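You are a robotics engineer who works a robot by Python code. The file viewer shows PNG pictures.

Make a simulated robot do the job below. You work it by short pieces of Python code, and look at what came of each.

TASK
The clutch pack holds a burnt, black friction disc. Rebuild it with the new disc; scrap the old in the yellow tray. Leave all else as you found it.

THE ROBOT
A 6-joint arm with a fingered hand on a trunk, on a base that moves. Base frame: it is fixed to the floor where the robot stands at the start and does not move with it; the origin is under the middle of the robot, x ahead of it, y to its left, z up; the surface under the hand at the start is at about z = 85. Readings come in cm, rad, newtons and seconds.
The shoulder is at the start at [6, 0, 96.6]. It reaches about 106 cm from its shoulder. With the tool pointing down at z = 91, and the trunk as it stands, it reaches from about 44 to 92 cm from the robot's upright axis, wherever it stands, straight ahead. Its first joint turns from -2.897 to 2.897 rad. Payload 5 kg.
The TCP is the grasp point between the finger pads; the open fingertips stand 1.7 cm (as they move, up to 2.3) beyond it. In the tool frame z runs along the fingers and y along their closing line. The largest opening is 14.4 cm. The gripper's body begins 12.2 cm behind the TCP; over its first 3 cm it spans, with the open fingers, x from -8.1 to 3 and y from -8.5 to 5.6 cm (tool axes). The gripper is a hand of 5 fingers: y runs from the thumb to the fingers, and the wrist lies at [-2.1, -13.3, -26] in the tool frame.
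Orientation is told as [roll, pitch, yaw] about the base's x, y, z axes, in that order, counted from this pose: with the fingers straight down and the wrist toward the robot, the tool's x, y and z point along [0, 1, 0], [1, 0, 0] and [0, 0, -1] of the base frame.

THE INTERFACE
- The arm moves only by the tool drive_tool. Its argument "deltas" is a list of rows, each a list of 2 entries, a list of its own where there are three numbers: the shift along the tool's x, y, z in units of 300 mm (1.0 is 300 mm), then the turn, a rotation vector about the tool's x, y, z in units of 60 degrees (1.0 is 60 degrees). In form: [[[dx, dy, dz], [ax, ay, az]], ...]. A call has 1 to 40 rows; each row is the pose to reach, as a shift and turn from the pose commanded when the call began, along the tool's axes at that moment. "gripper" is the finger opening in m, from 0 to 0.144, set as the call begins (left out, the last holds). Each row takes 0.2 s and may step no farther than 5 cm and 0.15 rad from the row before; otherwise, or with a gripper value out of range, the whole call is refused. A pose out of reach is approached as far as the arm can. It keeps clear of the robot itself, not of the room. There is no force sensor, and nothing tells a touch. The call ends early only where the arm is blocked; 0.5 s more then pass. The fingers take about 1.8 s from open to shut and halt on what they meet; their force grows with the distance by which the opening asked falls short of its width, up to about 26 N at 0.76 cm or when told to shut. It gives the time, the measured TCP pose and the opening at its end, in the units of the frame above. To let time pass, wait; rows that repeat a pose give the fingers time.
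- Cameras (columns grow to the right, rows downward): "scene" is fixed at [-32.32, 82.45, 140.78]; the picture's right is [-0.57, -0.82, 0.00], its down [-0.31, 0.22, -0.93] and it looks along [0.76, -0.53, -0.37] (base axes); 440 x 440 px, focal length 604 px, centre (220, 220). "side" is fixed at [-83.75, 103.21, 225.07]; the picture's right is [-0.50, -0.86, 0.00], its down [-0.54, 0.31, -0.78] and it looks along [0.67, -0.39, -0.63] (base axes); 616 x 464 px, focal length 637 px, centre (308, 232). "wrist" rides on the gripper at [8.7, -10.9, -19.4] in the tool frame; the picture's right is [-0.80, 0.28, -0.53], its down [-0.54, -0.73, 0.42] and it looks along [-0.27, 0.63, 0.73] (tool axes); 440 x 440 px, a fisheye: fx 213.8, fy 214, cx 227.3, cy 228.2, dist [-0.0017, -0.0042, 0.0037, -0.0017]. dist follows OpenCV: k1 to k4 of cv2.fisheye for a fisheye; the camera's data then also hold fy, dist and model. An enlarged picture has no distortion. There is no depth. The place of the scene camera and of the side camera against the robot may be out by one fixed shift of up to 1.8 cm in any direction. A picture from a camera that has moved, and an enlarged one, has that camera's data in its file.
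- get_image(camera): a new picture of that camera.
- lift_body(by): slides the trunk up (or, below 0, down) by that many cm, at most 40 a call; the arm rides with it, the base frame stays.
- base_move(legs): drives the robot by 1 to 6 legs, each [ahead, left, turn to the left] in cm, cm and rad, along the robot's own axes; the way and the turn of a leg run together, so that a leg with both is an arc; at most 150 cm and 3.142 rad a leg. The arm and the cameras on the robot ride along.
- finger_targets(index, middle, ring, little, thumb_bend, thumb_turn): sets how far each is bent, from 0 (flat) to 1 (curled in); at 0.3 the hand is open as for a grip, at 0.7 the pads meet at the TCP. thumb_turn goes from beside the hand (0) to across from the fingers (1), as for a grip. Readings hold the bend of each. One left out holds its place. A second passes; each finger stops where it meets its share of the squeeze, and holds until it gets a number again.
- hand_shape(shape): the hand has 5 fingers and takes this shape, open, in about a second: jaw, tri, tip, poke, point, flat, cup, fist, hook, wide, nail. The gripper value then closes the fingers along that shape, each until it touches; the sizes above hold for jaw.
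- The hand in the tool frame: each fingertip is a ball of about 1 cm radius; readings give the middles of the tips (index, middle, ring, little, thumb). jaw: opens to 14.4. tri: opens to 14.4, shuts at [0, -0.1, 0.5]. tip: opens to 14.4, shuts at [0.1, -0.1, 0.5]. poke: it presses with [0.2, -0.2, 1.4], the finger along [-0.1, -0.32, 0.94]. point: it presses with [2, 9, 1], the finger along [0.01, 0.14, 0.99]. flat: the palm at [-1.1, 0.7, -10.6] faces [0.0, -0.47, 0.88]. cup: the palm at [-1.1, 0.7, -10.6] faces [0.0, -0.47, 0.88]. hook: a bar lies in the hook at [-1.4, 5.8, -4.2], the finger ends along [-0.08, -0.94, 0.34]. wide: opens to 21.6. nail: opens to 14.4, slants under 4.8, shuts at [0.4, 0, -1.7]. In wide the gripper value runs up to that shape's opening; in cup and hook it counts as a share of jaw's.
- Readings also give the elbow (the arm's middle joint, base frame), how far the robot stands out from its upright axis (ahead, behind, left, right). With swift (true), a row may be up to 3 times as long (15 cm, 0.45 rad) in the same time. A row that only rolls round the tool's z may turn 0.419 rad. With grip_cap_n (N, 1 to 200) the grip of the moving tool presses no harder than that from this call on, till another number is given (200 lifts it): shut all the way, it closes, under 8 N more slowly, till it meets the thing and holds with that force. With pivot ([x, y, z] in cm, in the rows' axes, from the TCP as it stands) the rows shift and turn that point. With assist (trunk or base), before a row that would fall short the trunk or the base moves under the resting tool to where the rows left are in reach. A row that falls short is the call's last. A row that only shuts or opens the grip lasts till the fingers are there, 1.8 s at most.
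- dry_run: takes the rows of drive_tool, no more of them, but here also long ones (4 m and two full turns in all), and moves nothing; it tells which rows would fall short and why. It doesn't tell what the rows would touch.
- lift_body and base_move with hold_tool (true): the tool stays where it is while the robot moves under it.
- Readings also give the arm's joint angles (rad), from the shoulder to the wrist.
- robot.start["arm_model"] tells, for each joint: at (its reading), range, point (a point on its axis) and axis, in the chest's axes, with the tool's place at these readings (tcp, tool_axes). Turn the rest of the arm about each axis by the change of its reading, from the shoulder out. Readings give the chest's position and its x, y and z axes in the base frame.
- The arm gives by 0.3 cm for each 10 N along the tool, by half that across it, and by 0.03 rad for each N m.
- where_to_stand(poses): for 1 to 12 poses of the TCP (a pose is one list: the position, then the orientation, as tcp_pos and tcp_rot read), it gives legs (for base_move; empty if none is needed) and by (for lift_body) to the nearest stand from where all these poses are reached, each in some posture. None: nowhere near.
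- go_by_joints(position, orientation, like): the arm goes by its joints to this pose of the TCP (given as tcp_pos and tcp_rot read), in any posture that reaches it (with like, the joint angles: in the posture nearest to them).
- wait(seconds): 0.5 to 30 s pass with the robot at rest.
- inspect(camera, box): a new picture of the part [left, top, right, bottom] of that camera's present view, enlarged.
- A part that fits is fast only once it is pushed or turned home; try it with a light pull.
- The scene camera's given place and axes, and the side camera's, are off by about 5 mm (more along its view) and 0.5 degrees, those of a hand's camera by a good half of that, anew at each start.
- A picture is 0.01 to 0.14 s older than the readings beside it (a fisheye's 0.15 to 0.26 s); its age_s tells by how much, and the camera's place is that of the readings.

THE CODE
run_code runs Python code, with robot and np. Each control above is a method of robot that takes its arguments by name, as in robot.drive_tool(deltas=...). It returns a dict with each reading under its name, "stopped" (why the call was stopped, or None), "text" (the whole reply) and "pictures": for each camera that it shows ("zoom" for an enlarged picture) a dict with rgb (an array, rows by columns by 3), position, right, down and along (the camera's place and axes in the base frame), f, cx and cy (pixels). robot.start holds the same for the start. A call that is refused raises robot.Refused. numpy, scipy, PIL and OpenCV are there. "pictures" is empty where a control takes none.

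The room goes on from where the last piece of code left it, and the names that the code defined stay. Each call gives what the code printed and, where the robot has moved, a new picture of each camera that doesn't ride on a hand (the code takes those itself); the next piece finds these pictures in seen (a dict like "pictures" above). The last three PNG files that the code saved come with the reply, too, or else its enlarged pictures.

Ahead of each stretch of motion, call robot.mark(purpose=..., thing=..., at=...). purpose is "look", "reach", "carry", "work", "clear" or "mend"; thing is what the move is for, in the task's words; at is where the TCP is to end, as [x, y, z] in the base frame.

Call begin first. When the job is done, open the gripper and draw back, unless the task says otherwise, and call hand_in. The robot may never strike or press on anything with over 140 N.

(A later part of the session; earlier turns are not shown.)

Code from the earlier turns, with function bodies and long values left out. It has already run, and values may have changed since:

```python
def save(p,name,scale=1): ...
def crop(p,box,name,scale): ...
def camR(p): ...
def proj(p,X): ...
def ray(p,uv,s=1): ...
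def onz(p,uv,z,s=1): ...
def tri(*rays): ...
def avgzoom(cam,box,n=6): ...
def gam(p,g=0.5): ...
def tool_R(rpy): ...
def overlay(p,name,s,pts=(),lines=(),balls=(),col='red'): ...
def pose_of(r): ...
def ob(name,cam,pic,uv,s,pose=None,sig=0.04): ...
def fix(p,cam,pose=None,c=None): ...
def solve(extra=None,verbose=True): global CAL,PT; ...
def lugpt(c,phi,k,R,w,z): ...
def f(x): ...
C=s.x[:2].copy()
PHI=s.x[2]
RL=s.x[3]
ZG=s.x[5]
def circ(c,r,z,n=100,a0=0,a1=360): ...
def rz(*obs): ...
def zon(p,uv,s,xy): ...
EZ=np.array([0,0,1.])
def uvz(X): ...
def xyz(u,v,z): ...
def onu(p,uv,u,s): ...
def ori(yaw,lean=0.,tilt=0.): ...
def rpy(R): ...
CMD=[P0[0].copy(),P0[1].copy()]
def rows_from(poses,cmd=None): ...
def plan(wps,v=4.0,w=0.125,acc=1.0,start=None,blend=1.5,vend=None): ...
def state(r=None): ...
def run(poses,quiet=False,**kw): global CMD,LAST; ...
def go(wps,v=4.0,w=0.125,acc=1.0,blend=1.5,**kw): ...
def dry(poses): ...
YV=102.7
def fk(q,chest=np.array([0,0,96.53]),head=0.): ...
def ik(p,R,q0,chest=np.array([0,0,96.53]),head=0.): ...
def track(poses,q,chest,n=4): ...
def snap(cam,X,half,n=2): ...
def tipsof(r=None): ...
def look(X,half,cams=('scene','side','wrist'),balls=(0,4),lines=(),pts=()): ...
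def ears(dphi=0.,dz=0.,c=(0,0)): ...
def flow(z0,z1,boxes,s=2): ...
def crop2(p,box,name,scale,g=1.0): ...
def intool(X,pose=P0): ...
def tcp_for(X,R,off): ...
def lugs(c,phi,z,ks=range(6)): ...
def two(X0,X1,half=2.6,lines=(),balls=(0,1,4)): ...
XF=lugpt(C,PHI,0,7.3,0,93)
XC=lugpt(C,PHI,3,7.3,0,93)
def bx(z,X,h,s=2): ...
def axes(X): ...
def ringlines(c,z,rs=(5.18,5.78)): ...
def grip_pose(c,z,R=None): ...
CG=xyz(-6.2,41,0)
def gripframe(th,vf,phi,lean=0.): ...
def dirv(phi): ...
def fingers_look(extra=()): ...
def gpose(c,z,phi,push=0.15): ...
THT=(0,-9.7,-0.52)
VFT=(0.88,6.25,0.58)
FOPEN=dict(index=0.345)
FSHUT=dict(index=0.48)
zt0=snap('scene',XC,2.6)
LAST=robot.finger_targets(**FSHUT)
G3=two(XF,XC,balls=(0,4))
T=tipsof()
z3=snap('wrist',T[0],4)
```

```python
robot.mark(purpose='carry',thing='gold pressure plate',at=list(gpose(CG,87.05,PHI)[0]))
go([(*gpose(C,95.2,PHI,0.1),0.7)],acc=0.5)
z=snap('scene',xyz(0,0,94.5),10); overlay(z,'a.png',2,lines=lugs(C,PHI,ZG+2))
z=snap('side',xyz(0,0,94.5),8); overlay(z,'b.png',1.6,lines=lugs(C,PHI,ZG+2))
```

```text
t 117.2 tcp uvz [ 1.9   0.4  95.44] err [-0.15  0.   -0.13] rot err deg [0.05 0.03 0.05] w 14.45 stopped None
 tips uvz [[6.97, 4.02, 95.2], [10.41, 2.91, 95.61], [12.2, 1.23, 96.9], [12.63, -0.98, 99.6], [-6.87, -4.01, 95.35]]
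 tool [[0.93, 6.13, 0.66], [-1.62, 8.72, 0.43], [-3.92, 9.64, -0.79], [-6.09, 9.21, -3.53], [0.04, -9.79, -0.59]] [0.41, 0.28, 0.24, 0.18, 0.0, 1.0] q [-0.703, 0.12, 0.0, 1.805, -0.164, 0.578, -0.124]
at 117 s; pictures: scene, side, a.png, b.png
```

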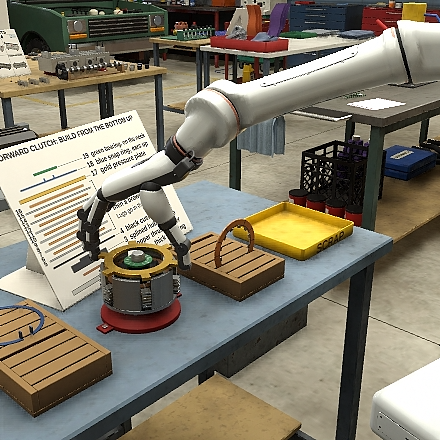

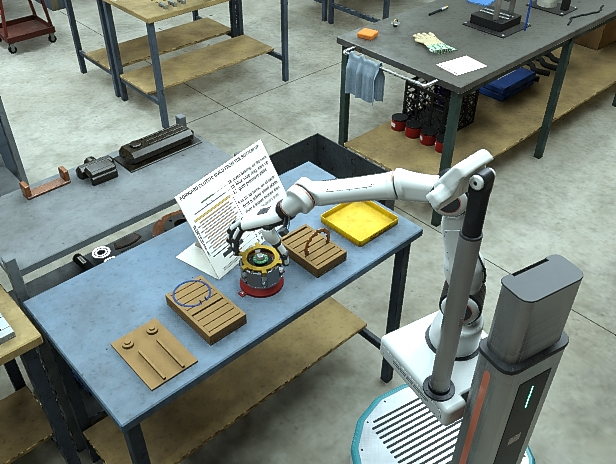

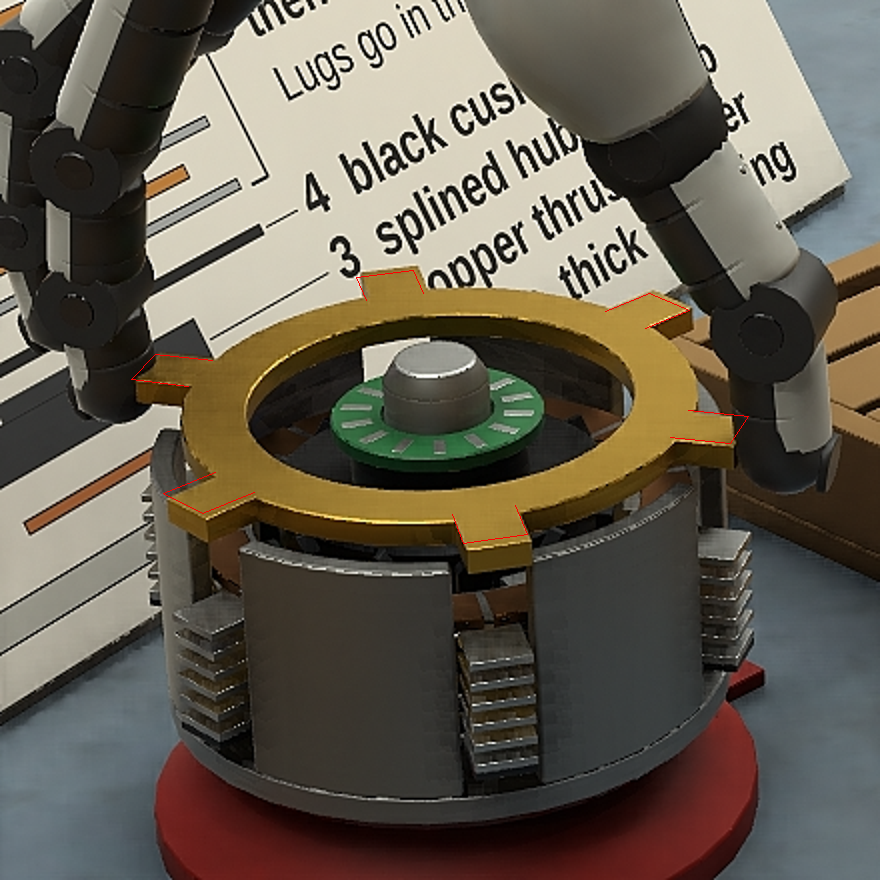

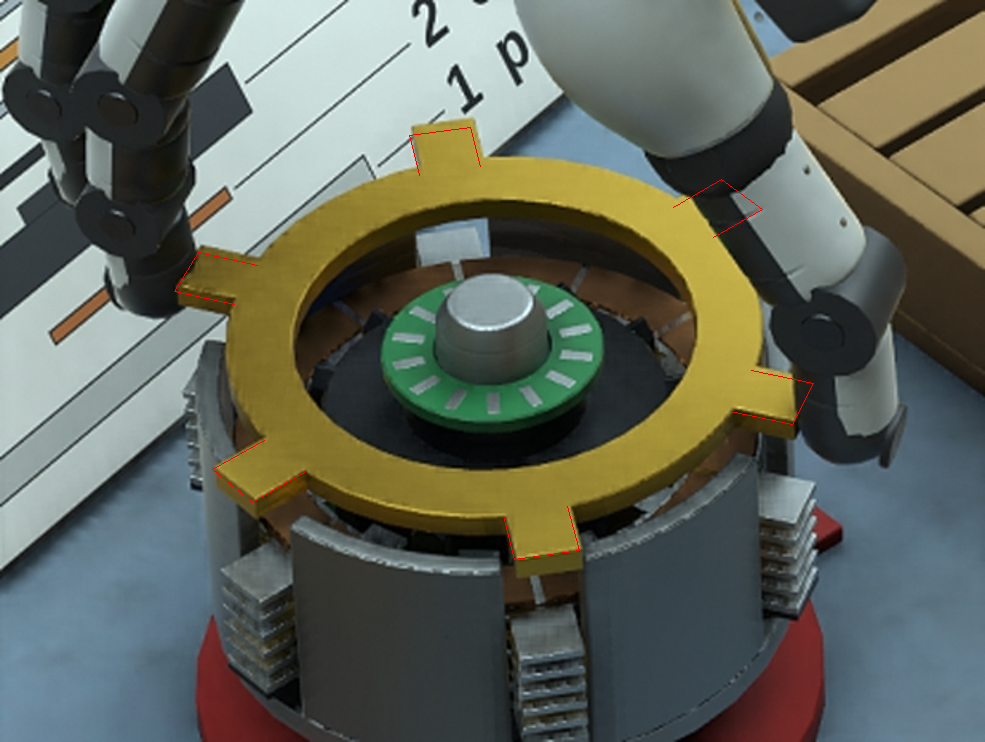

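```python
import inspect as _i
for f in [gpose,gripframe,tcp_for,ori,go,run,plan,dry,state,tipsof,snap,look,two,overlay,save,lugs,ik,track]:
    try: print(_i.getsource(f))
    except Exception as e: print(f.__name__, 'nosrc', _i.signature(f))
print(CMD, LAST['text'] if 'text' in LAST else LAST)
```

```text
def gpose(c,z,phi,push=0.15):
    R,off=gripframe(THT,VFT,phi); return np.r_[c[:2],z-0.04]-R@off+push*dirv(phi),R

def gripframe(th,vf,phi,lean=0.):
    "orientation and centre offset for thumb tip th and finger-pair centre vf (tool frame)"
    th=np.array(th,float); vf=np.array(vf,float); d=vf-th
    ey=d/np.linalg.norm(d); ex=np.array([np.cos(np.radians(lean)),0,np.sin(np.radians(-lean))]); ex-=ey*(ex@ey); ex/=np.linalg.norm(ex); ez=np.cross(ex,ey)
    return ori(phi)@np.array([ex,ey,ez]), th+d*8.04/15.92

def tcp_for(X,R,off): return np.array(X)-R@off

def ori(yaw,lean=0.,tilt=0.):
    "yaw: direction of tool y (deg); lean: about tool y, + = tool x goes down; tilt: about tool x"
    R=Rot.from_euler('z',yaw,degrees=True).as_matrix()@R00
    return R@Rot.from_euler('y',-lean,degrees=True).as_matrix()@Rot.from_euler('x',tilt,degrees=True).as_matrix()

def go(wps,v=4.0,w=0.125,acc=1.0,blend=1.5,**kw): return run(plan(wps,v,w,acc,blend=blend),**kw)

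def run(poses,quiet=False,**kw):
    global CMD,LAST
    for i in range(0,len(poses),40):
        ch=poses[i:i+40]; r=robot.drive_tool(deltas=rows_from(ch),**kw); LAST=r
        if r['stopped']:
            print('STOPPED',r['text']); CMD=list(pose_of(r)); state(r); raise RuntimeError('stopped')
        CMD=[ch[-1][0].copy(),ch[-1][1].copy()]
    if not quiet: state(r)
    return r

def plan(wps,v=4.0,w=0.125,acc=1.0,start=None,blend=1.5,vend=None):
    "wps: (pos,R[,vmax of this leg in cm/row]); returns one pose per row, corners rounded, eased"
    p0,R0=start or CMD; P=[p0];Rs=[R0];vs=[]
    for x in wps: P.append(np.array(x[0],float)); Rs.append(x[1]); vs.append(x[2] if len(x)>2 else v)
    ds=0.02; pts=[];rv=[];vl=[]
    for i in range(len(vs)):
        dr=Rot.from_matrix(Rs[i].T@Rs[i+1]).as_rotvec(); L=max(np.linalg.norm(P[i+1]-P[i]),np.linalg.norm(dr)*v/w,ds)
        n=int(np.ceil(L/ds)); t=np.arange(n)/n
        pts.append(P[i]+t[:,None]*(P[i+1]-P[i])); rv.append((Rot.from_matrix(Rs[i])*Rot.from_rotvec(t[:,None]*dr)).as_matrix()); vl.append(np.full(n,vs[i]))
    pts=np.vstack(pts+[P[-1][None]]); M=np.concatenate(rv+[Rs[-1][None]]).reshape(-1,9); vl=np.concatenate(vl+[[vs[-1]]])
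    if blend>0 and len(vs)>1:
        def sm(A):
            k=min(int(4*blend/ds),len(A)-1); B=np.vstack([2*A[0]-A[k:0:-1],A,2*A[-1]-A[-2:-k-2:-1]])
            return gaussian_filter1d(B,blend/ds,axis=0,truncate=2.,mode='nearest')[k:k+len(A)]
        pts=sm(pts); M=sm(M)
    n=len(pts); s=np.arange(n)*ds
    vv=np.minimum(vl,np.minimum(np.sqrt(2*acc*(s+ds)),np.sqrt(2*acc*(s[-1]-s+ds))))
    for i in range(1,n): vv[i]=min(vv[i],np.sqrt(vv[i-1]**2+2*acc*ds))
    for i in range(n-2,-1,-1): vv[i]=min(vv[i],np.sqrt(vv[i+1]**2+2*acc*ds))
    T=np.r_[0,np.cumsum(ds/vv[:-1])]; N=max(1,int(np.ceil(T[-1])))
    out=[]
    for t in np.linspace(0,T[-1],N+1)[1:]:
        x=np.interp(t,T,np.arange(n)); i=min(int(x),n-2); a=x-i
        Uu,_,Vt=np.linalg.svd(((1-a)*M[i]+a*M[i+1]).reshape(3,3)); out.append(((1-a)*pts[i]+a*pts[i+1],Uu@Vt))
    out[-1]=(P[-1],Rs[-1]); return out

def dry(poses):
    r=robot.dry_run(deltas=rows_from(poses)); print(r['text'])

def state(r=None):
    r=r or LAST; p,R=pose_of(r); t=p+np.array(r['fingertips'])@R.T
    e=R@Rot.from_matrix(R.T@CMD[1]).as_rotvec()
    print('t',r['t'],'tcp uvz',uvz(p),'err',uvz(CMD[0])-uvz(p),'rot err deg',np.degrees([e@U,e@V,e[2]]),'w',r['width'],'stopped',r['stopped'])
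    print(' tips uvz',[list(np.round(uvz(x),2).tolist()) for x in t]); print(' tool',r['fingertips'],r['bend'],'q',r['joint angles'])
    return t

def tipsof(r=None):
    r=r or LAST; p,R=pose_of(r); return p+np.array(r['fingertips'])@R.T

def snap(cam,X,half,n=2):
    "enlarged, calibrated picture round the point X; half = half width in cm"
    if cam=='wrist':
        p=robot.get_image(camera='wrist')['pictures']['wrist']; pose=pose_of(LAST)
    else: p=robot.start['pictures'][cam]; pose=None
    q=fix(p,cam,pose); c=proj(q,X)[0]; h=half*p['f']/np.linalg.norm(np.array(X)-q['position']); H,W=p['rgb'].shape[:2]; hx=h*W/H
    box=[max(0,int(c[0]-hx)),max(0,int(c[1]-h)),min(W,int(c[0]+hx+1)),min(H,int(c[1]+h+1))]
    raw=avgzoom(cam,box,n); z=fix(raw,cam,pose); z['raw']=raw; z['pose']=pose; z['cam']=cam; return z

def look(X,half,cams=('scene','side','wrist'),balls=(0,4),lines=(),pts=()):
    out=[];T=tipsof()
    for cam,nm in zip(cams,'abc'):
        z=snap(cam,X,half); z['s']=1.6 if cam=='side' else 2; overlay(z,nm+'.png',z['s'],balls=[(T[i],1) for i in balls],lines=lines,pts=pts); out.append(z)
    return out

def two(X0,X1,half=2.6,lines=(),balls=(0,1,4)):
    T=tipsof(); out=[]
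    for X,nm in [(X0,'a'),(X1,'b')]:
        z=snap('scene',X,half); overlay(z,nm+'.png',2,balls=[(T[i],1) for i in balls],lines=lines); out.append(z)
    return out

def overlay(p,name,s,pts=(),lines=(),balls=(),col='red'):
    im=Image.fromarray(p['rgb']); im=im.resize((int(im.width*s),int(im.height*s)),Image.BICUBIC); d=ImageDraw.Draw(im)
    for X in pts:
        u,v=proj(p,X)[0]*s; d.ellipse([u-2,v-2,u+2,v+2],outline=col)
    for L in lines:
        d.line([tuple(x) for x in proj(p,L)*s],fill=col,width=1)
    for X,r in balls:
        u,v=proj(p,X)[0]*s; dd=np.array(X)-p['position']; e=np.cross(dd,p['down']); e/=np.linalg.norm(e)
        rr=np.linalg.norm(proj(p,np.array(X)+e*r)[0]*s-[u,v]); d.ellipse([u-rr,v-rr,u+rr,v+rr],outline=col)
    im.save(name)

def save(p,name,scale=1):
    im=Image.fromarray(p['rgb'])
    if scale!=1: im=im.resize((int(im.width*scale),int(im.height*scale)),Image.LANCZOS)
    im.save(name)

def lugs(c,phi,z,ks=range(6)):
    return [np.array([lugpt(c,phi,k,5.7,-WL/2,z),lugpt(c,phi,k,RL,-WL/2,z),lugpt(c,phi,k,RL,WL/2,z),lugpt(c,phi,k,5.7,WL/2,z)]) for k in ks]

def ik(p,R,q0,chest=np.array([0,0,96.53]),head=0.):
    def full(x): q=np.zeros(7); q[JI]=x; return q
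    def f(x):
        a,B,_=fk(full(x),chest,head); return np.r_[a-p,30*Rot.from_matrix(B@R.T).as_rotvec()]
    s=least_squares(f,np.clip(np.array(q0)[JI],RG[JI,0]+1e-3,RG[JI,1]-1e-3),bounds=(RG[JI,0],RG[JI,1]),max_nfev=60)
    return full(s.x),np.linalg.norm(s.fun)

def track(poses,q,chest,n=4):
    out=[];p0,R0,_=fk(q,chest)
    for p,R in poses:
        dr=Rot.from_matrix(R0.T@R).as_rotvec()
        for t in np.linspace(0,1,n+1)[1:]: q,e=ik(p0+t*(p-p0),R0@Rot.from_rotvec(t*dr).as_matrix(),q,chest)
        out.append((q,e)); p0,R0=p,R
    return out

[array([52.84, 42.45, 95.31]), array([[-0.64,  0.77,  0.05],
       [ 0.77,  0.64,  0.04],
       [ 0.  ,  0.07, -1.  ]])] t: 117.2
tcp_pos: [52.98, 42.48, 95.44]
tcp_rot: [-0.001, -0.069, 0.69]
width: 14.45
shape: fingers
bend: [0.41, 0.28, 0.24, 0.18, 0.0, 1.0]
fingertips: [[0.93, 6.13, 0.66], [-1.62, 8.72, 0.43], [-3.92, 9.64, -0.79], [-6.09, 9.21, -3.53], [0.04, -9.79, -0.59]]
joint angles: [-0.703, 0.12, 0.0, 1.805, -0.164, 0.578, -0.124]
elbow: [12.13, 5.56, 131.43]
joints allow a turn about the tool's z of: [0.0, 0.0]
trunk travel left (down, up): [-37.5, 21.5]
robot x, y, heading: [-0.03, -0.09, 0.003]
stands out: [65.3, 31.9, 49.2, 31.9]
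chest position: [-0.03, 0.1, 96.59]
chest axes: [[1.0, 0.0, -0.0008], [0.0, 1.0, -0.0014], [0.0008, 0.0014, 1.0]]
at 117 s; pictures: none, as the robot has not moved
```

```python
z=snap('scene',xyz(-2,25,90),24); save(z,'a.png',2)
z=snap('side',xyz(-2,0,90),42); save(z,'b.png',1.6)
CG=xyz(-6.2,41,0)
z=snap('scene',xyz(-6.2,41,87),11); overlay(z,'c.png',2,lines=lugs(CG,PHI,87.3)+[circ(CG,5.75,87.3)] )
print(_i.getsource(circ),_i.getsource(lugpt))
```

```text
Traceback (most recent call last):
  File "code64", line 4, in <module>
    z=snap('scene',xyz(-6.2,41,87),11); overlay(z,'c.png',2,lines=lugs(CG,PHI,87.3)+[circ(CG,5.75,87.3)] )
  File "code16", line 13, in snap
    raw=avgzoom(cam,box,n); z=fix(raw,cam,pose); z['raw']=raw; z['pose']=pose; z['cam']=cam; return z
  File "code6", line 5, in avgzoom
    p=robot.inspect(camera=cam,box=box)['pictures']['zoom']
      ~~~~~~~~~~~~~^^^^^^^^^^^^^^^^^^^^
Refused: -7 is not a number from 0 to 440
at 117 s; pictures: a.png, b.png
```

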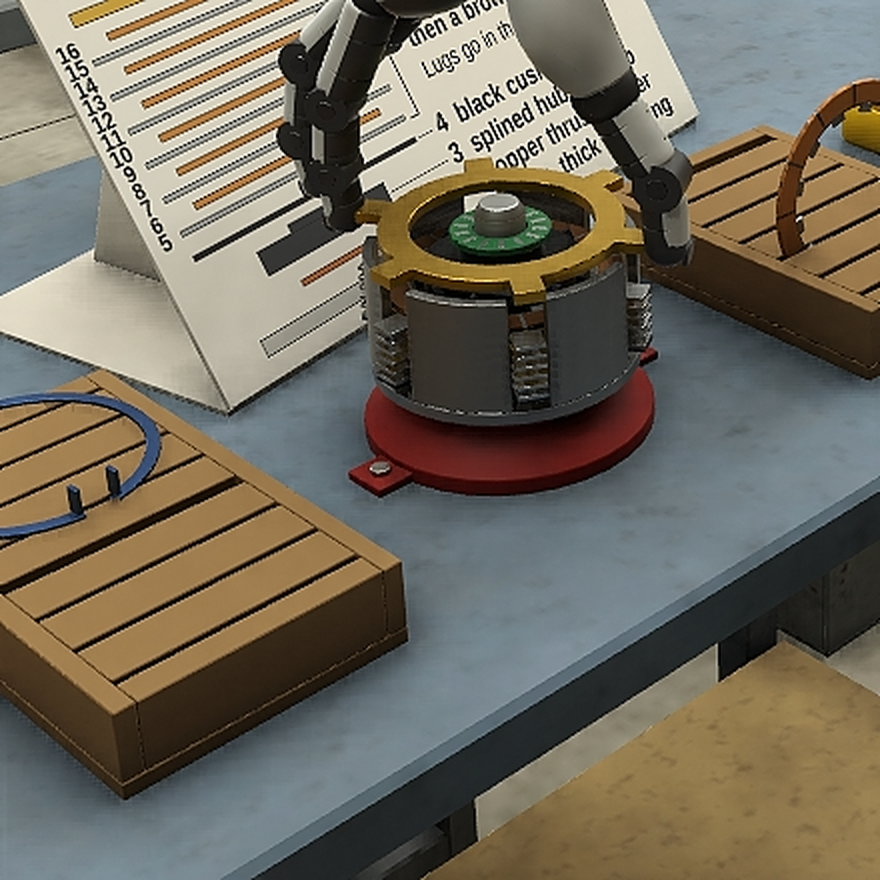

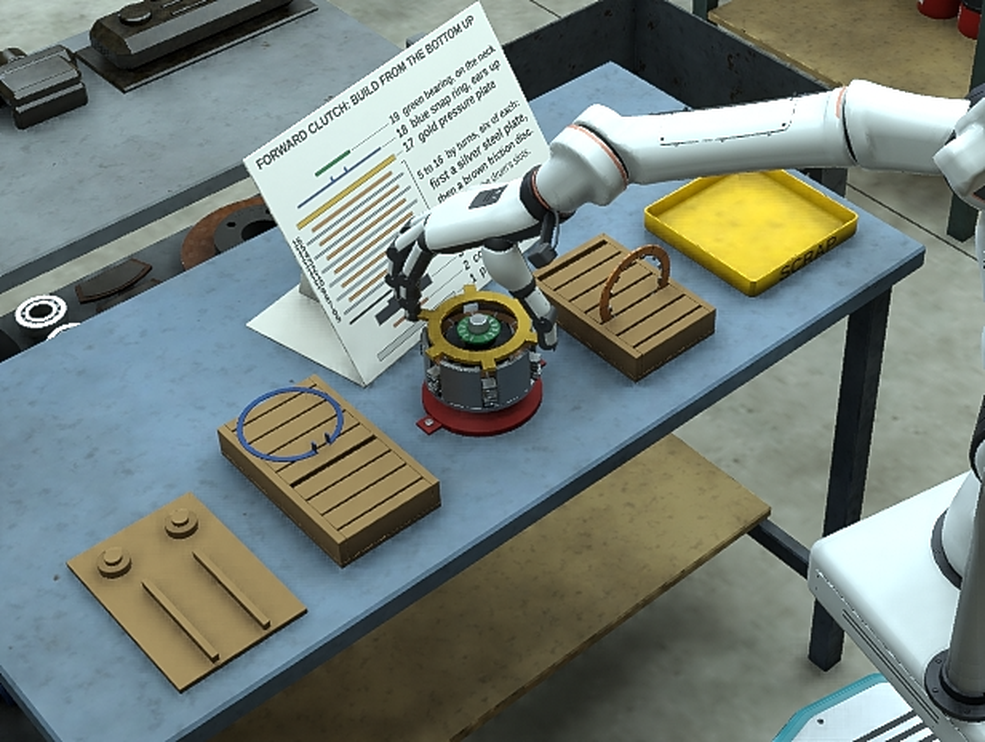

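```python
XF=np.r_[C[:2],95.2]+7.5*dirv(PHI); XC=np.r_[C[:2],95.2]-7.5*dirv(PHI)
vl=lambda X:np.array([X-EZ*3,X+EZ*3])
a,b=two(XF+EZ*0.5,XC+EZ*0.5,half=3.6,lines=[vl(np.r_[C[:2],95.2]+RL*dirv(PHI)),vl(np.r_[C[:2],95.2]-RL*dirv(PHI))],balls=(0,4))
z=snap('wrist',np.r_[C[:2],95.2],10); save(z,'c.png',2)
```

```text
at 117 s; pictures: a.png, b.png, c.png
```

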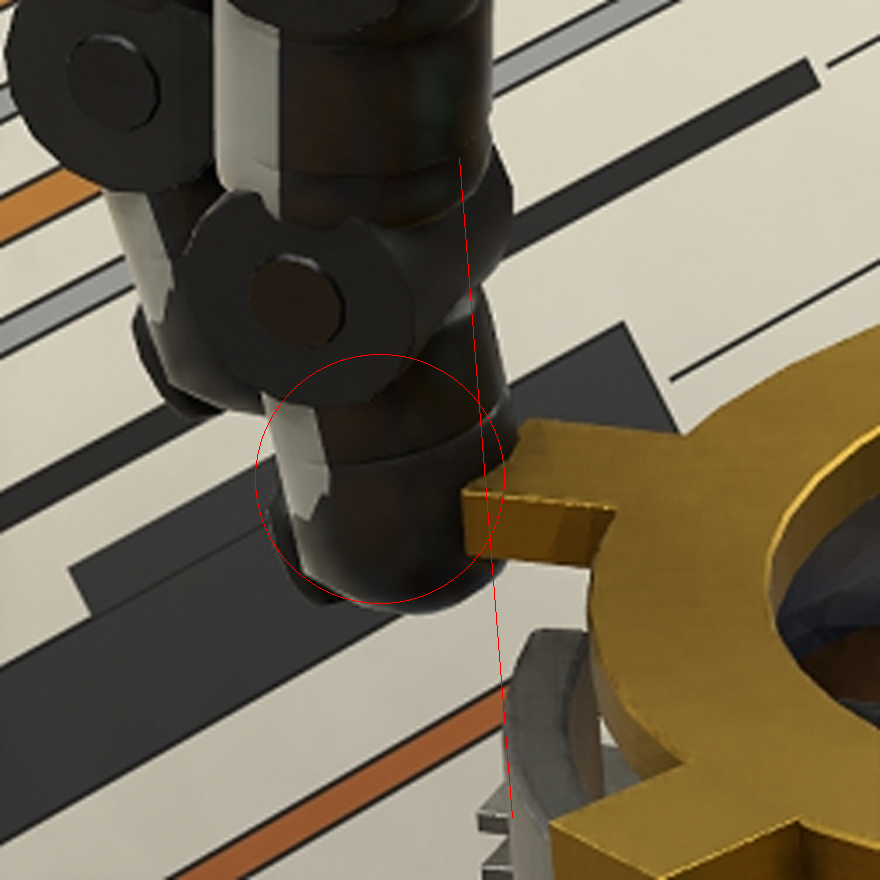

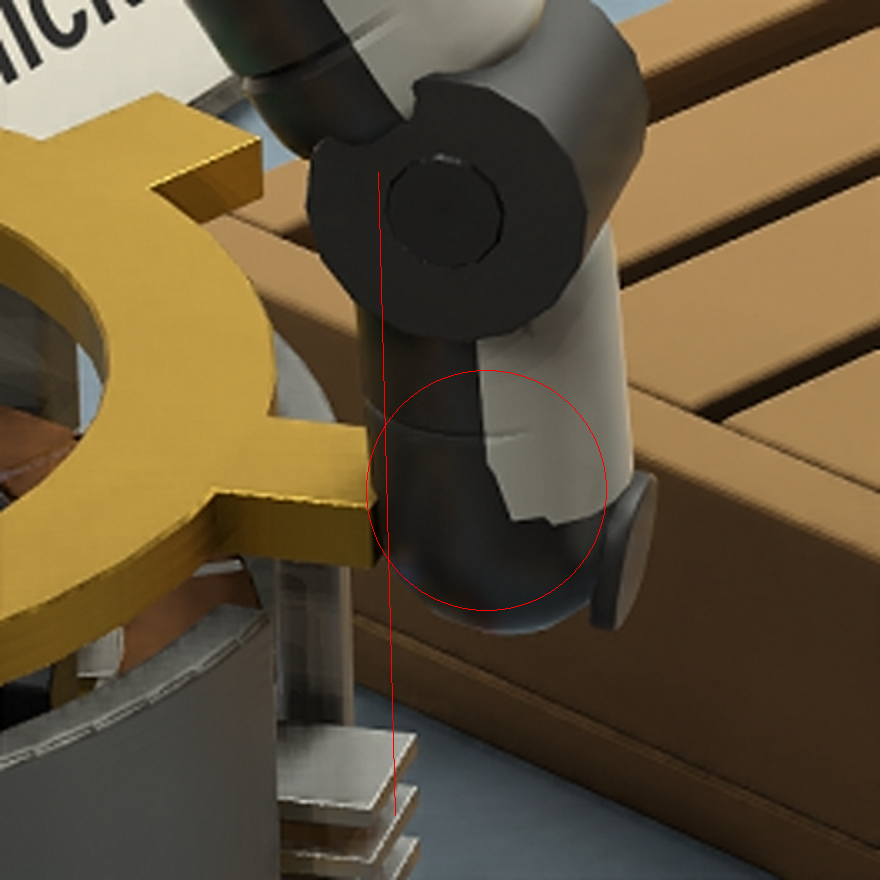

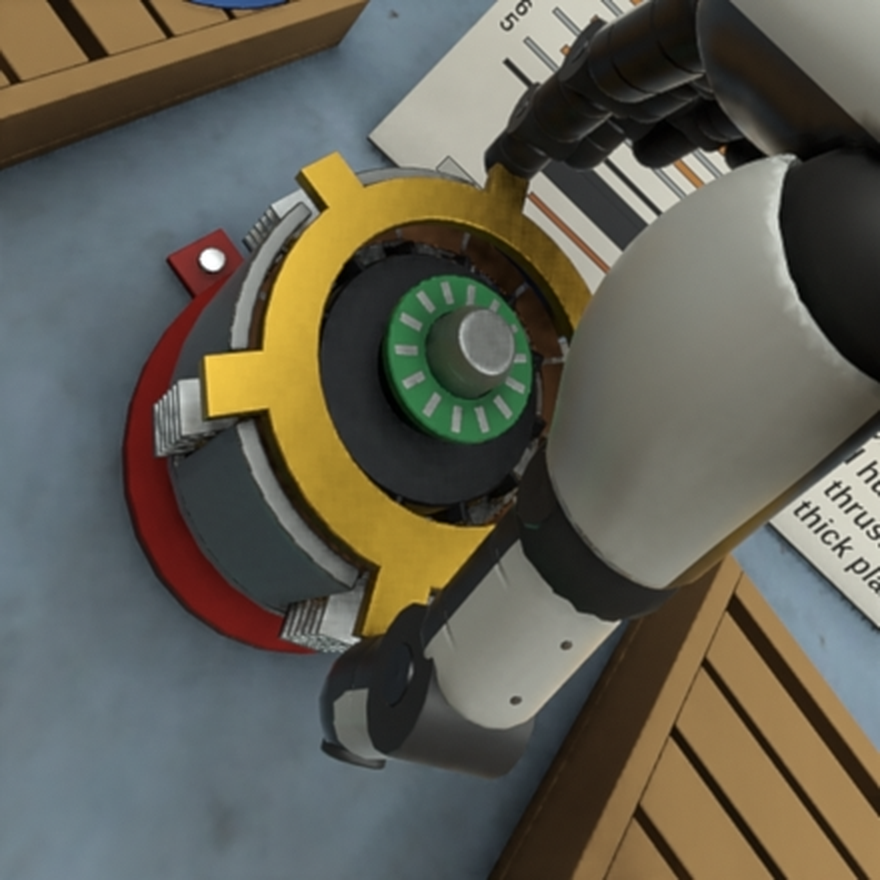

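```python
CA=xyz(-6.0,21.0,0); YG=YV
wp=[gpose(C,98.6,PHI,0.1)+(2.0,), gpose(CA,98.0,YG,0.1)+(3.0,), gpose(CA,89.9,YG,0.1)+(2.5,)]
ps=plan(wp,v=3,w=0.11,acc=0.6,blend=1.0)
print(len(ps)); 
for p,R in ps:
    c=p+R@gripframe(THT,VFT,0)[1]; print(np.round(uvz(c),2),round(np.degrees(np.arctan2(R[1,1],R[0,1])),1))
dry(ps)
```

```text
19
[ 0.09  0.05 95.54] 39.6
[ 0.09  0.05 96.46] 39.6
[ 0.06  0.14 97.8 ] 39.8
[-0.24  1.04 98.51] 42.5
[-0.83  2.85 98.48] 47.7
[-1.48  4.92 98.42] 53.7
[-2.12  6.99 98.36] 59.7
[-2.74  9.08 98.3 ] 65.7
[-3.34 11.17 98.24] 71.7
[-3.93 13.28 98.18] 77.7
[-4.51 15.4  98.12] 83.7
[-5.08 17.54 98.06] 89.7
[-5.64 19.68 98.  ] 95.6
[-5.98 21.01 97.18] 99.3
[-6.   21.1  94.92] 99.5
[-6.   21.1  92.84] 99.5
[-6.   21.1  91.31] 99.5
[-6.   21.1  90.31] 99.5
[-6.   21.1  89.86] 99.5
every row is in reach
fingertips at the last pose, as now bent (base frame): [[39.1, 68.6, 90.0], [41.1, 71.5, 90.4], [43.3, 72.8, 91.7], [45.5, 72.5, 94.4], [42.6, 53.0, 90.1]]
at 117 s; pictures: scene, side
```

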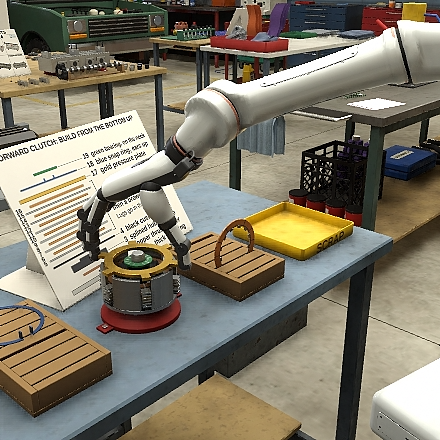

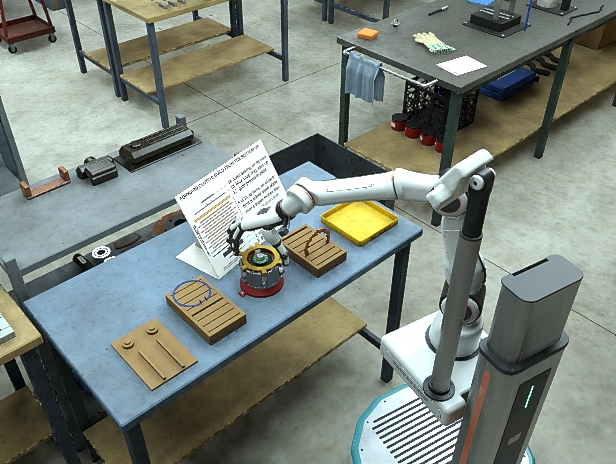

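```python
robot.mark(purpose='carry',thing='gold pressure plate',at=[float(x) for x in gpose(CA,89.15,YG,0.1)[0]])
run(ps)
X=np.r_[CA[:2],89.5]
look(X,10,lines=lugs(CA,YG,90.2),balls=(0,4))
```

```text
t 121.5 tcp uvz [-5.4  22.56 90.13] err [-0.07  0.15 -0.12] rot err deg [-0.07 -0.17  0.07] w 14.45 stopped None
 tips uvz [[-5.99, 28.76, 89.9], [-3.3, 31.19, 90.31], [-0.96, 31.89, 91.58], [1.19, 31.16, 94.28], [-5.97, 12.77, 90.03]]
 tool [[0.93, 6.13, 0.66], [-1.62, 8.72, 0.43], [-3.92, 9.64, -0.79], [-6.09, 9.21, -3.53], [0.04, -9.79, -0.59]] [0.41, 0.28, 0.24, 0.18, 0.0, 1.0] q [-0.88, 0.555, 0.0, 1.337, 0.436, 1.016, -1.491]
at 121 s; pictures: scene, side, a.png, b.png, c.png
```

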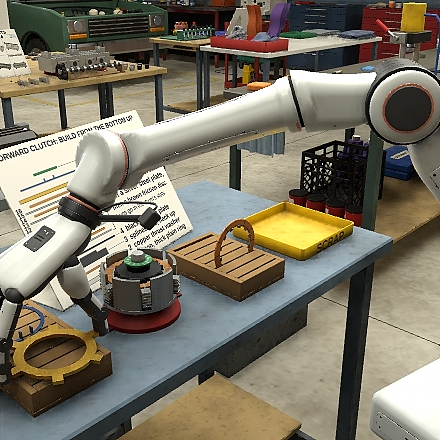

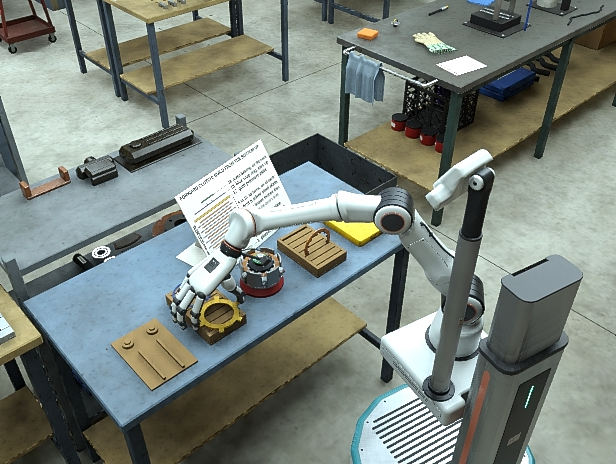

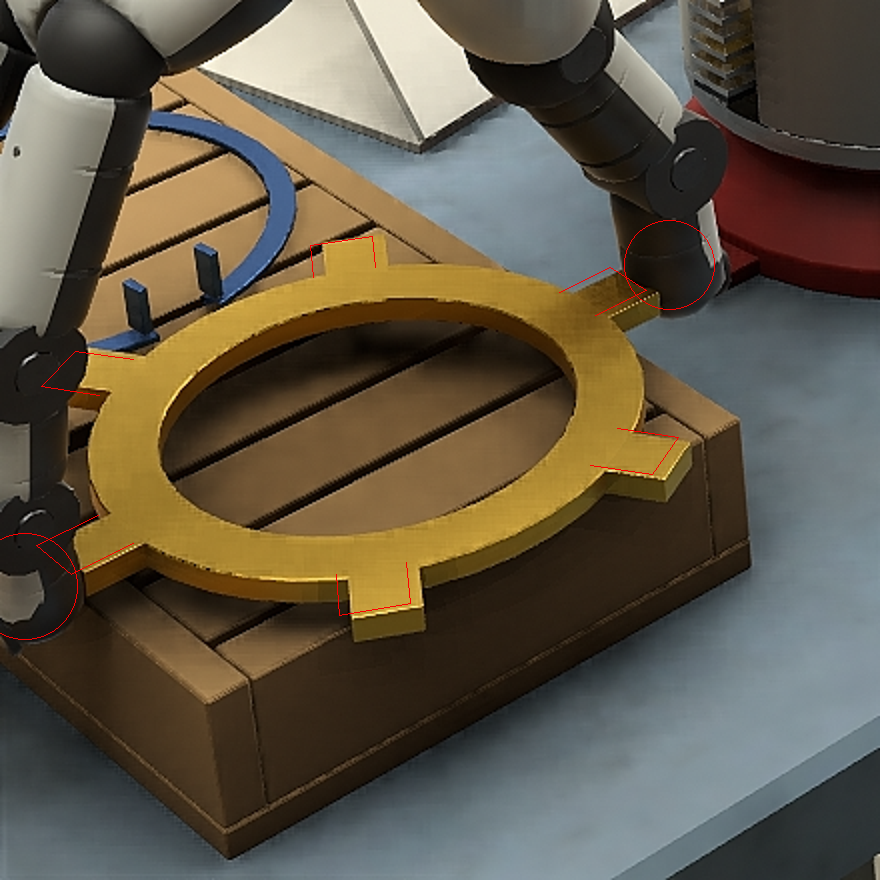

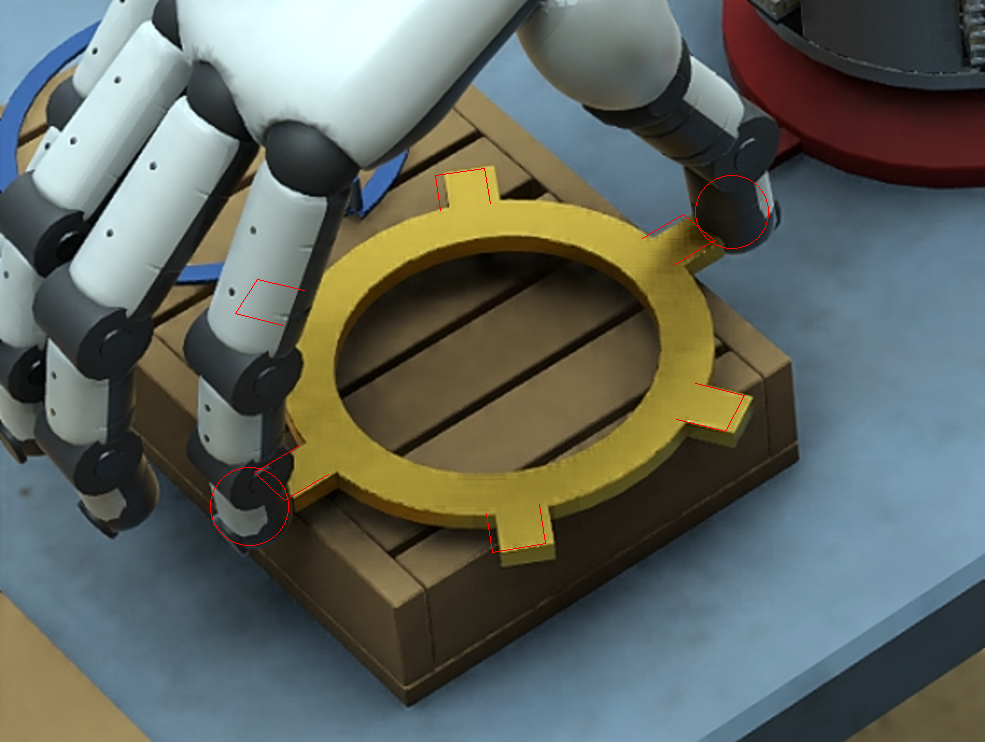

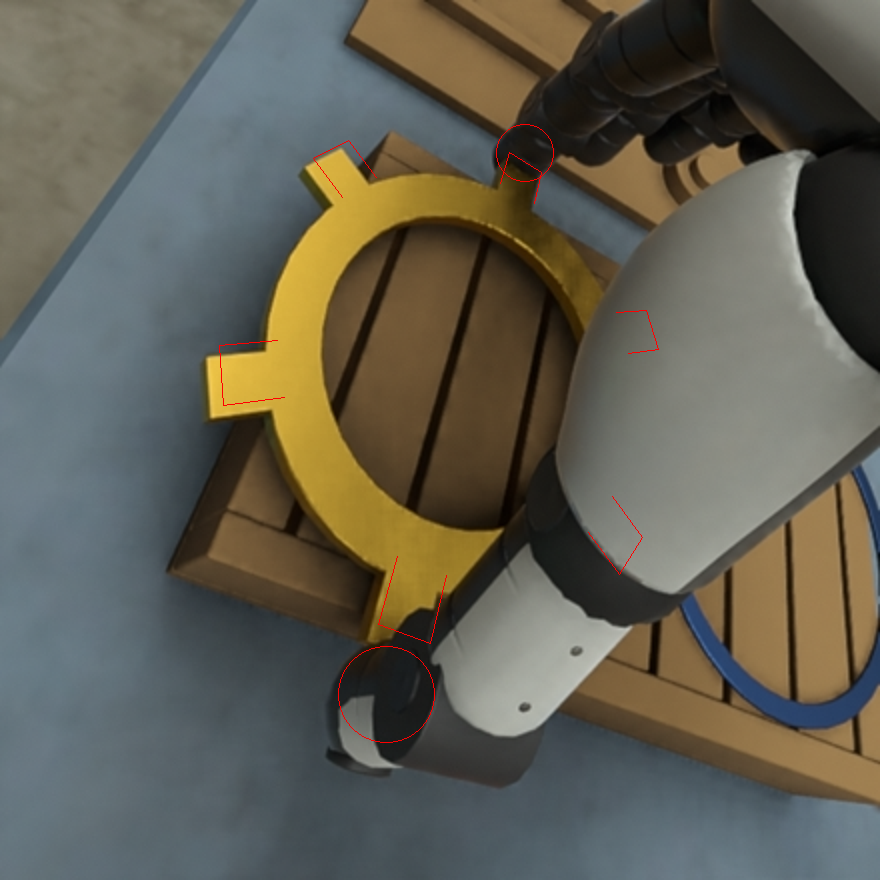

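```python
z0=snap('scene',X,10)
go([gpose(CA,89.15,YG,0.1)],v=0.5,acc=0.4)
z1=snap('scene',X,10); save(z1,'a.png',2)
w=snap('wrist',np.r_[CA[:2],89.15],10); save(w,'c.png',2)
```

```text
t 122.3 tcp uvz [-5.4  22.85 89.43] err [-0.07 -0.14 -0.17] rot err deg [ 0.04 -0.17  0.07] w 14.45 stopped None
 tips uvz [[-6.0, 29.05, 89.19], [-3.31, 31.48, 89.59], [-0.96, 32.19, 90.86], [1.18, 31.45, 93.56], [-5.98, 13.06, 89.35]]
 tool [[0.93, 6.13, 0.66], [-1.62, 8.72, 0.43], [-3.92, 9.64, -0.79], [-6.09, 9.21, -3.53], [0.04, -9.79, -0.59]] [0.41, 0.28, 0.24, 0.18, 0.0, 1.0] q [-0.88, 0.559, 0.0, 1.347, 0.449, 1.002, -1.497]
at 122 s; pictures: scene, side, a.png, c.png
```

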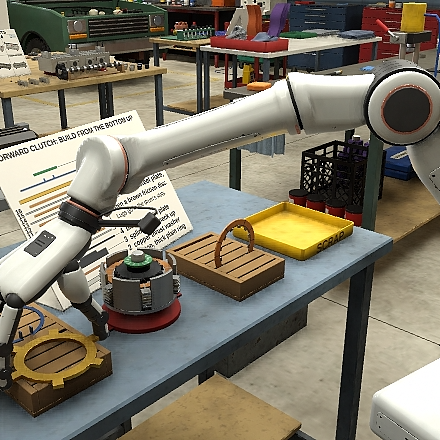

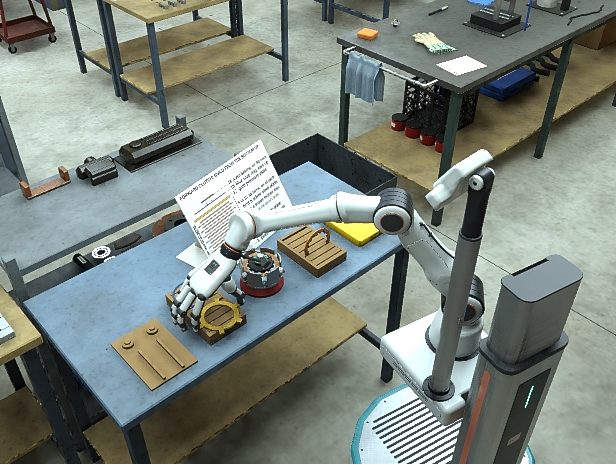

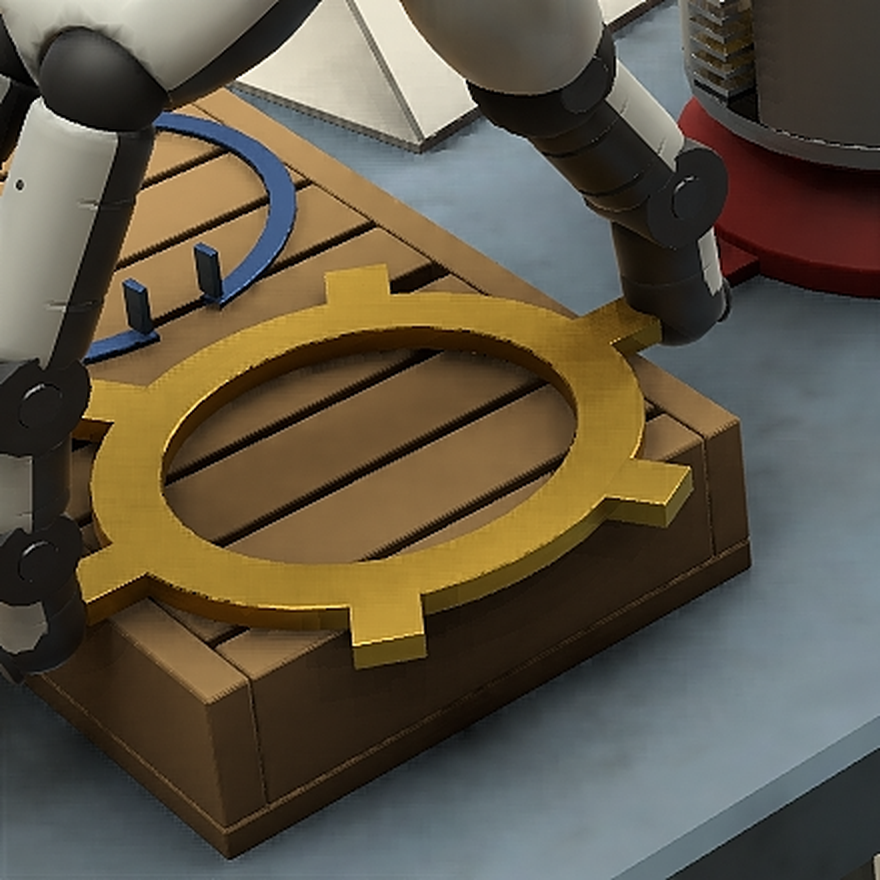

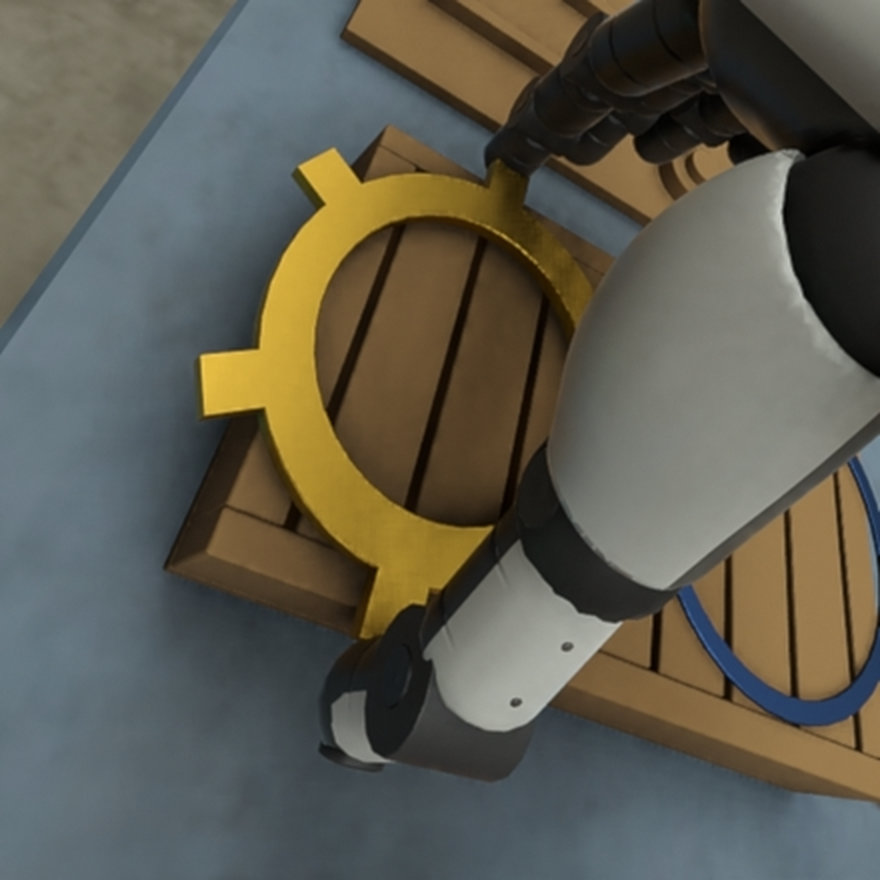

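```python
robot.mark(purpose='clear',thing='gold pressure plate',at=[float(x) for x in gpose(CA,97,YG,-0.35)[0]])
LAST=robot.finger_targets(**FOPEN); state()
z2=snap('scene',X,10); save(z2,'a.png',2)
print(flow(z1,z2,[(340,600,440,680),(620,450,705,535),(315,255,400,310),(620,240,735,350),(200,690,270,860)]))
GREL=dict(z1=z1,z2=z2,pose=gpose(CA,89.15,YG,0.1))
```

```text
t 123.6 tcp uvz [-5.4  22.8  89.47] err [-0.07 -0.09 -0.21] rot err deg [-0.02 -0.17  0.13] w 15.99 stopped None
 tips uvz [[-5.97, 30.57, 89.41], [-3.3, 31.42, 89.64], [-0.95, 32.13, 90.91], [1.19, 31.39, 93.61], [-5.91, 13.1, 89.37]]
 tool [[1.0, 7.7, 0.6], [-1.62, 8.72, 0.43], [-3.92, 9.64, -0.79], [-6.09, 9.21, -3.53], [-0.03, -9.7, -0.57]] [0.33, 0.28, 0.24, 0.18, 0.0, 1.0] q [-0.88, 0.559, 0.0, 1.349, 0.45, 1.002, -1.499]
[(-6.1, 3.1, 0.95), (-4.5, 2.0, 0.96), (-3.4, 1.6, 0.92), (0.1, -2.1, 0.97), (0.0, -0.0, 1.0)]
at 124 s; pictures: scene, side, a.png
```

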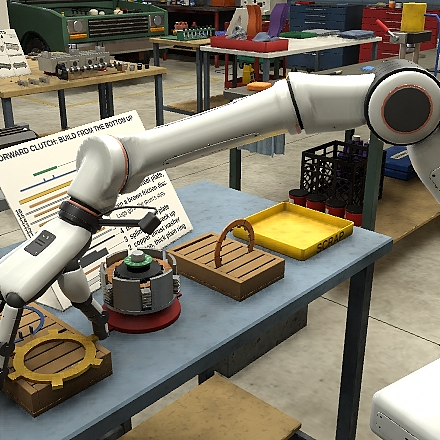

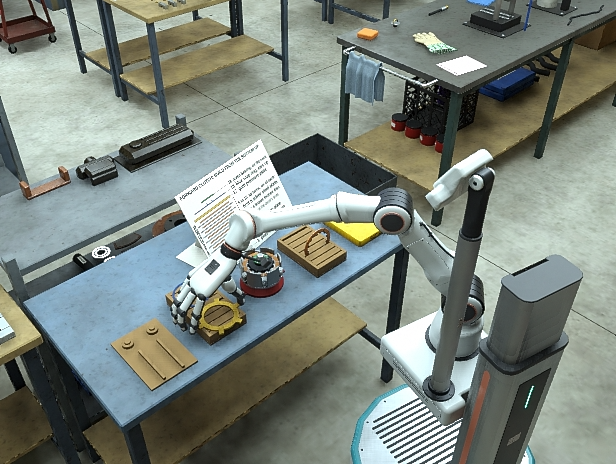

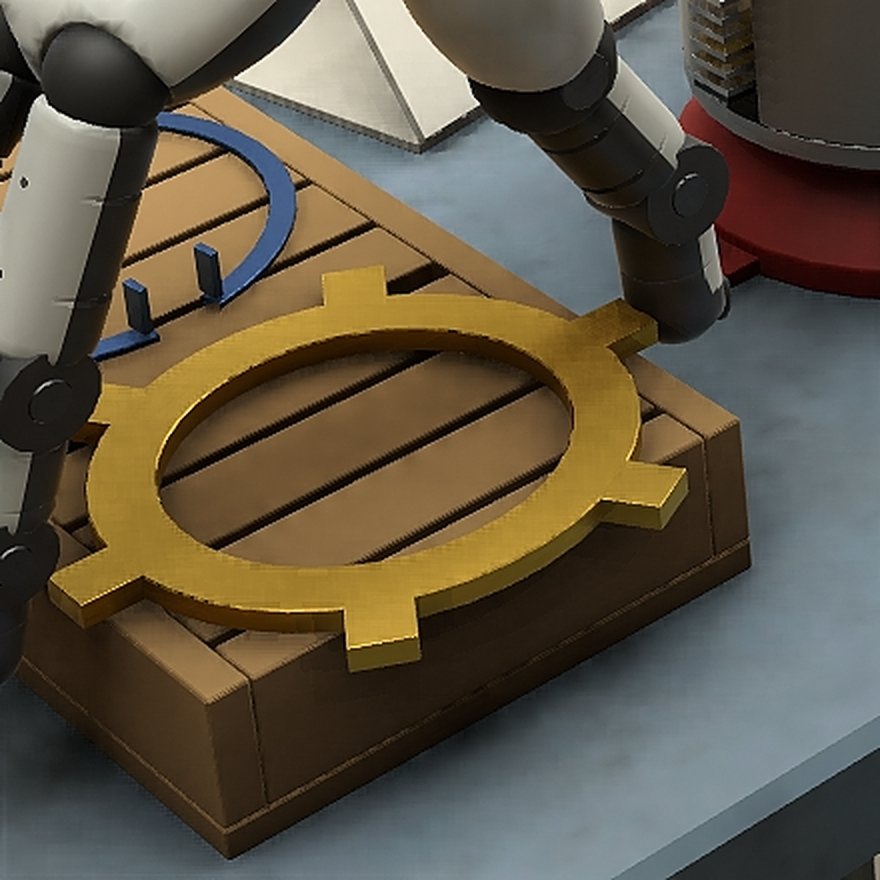

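```python
go([gpose(CA,89.25,YG,-0.35)+(0.5,),gpose(CA,92,YG,-0.35)+(2,)],v=3,acc=1.0,blend=0.15,quiet=True) if False else None
ZA=91.56
wp=[gpose(CA,89.3,YG,-0.35)+(0.6,),gpose(CA,91,YG,-0.35)+(2,)]
p1=plan(wp,v=3,acc=1.0,blend=0.1)
wp=[gpose(CA,89.3,YG,-0.4)+(0.8,),gpose(CA,97.8,YG,-0.4)+(3,),gpose(C,98.4,PHI,-0.4)+(4,),gpose(C,ZA,PHI,-0.4)+(2,)]
ps=plan(wp,v=4,w=0.13,acc=1.0,blend=0.6)
for p,R in ps:
    c=p+R@gripframe(THT,VFT,0)[1]; print(np.round(uvz(c),2),round(np.degrees(np.arctan2(R[1,1],R[0,1])),1))
```

```text
[-6.   20.79 89.43] 99.5
[-6.   20.6  90.57] 99.5
[-6.   20.6  92.79] 99.5
[-6.   20.6  95.68] 99.5
[-5.86 20.02 97.77] 97.9
[-5.28 17.63 97.84] 91.2
[-4.65 15.08 97.92] 84.0
[-4.01 12.55 97.99] 76.8
[-3.34 10.05 98.06] 69.6
[-2.66  7.56 98.13] 62.3
[-1.95  5.09 98.2 ] 55.1
[-1.23  2.67 98.28] 48.0
[-0.64  0.75 98.33] 42.4
[-0.35 -0.18 97.69] 39.6
[-0.35 -0.2  95.79] 39.6
[-0.35 -0.2  93.85] 39.6
[-0.35 -0.2  92.23] 39.6
[-0.35 -0.2  91.52] 39.6
at 124 s; pictures: none, as the robot has not moved
```

```python
run(ps[:4],quiet=True) if False else None
robot.mark(purpose='reach',thing='upper steel plates and friction discs of the clutch pack',at=[float(x) for x in gpose(C,ZA,PHI,0.1)[0]])
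run(ps)
XF=np.r_[C[:2],ZA]+7.3*dirv(PHI); XC=np.r_[C[:2],ZA]-7.3*dirv(PHI)
two(XF+0.5*EZ,XC+0.5*EZ,half=3.0,lines=lugs(C,PHI,91.6,[0,3]),balls=(0,4))
w=snap('wrist',np.r_[C[:2],92.5],9); save(w,'c.png',2)
```

```text
t 127.6 tcp uvz [ 1.46  0.13 91.9 ] err [-0.14  0.02 -0.23] rot err deg [-0.18 -0.02  0.21] w 15.74 stopped None
 tips uvz [[7.73, 4.18, 91.84], [9.98, 2.61, 92.08], [11.76, 0.93, 93.35], [12.19, -1.29, 96.05], [-7.21, -4.28, 91.79]]
 tool [[0.79, 7.4, 0.58], [-1.62, 8.72, 0.43], [-3.92, 9.64, -0.79], [-6.09, 9.21, -3.53], [-0.03, -9.7, -0.57]] [0.34, 0.28, 0.24, 0.18, 0.0, 1.0] q [-0.703, 0.138, 0.0, 1.878, -0.141, 0.475, -0.086]
at 128 s; pictures: scene, side, a.png, b.png, c.png
```

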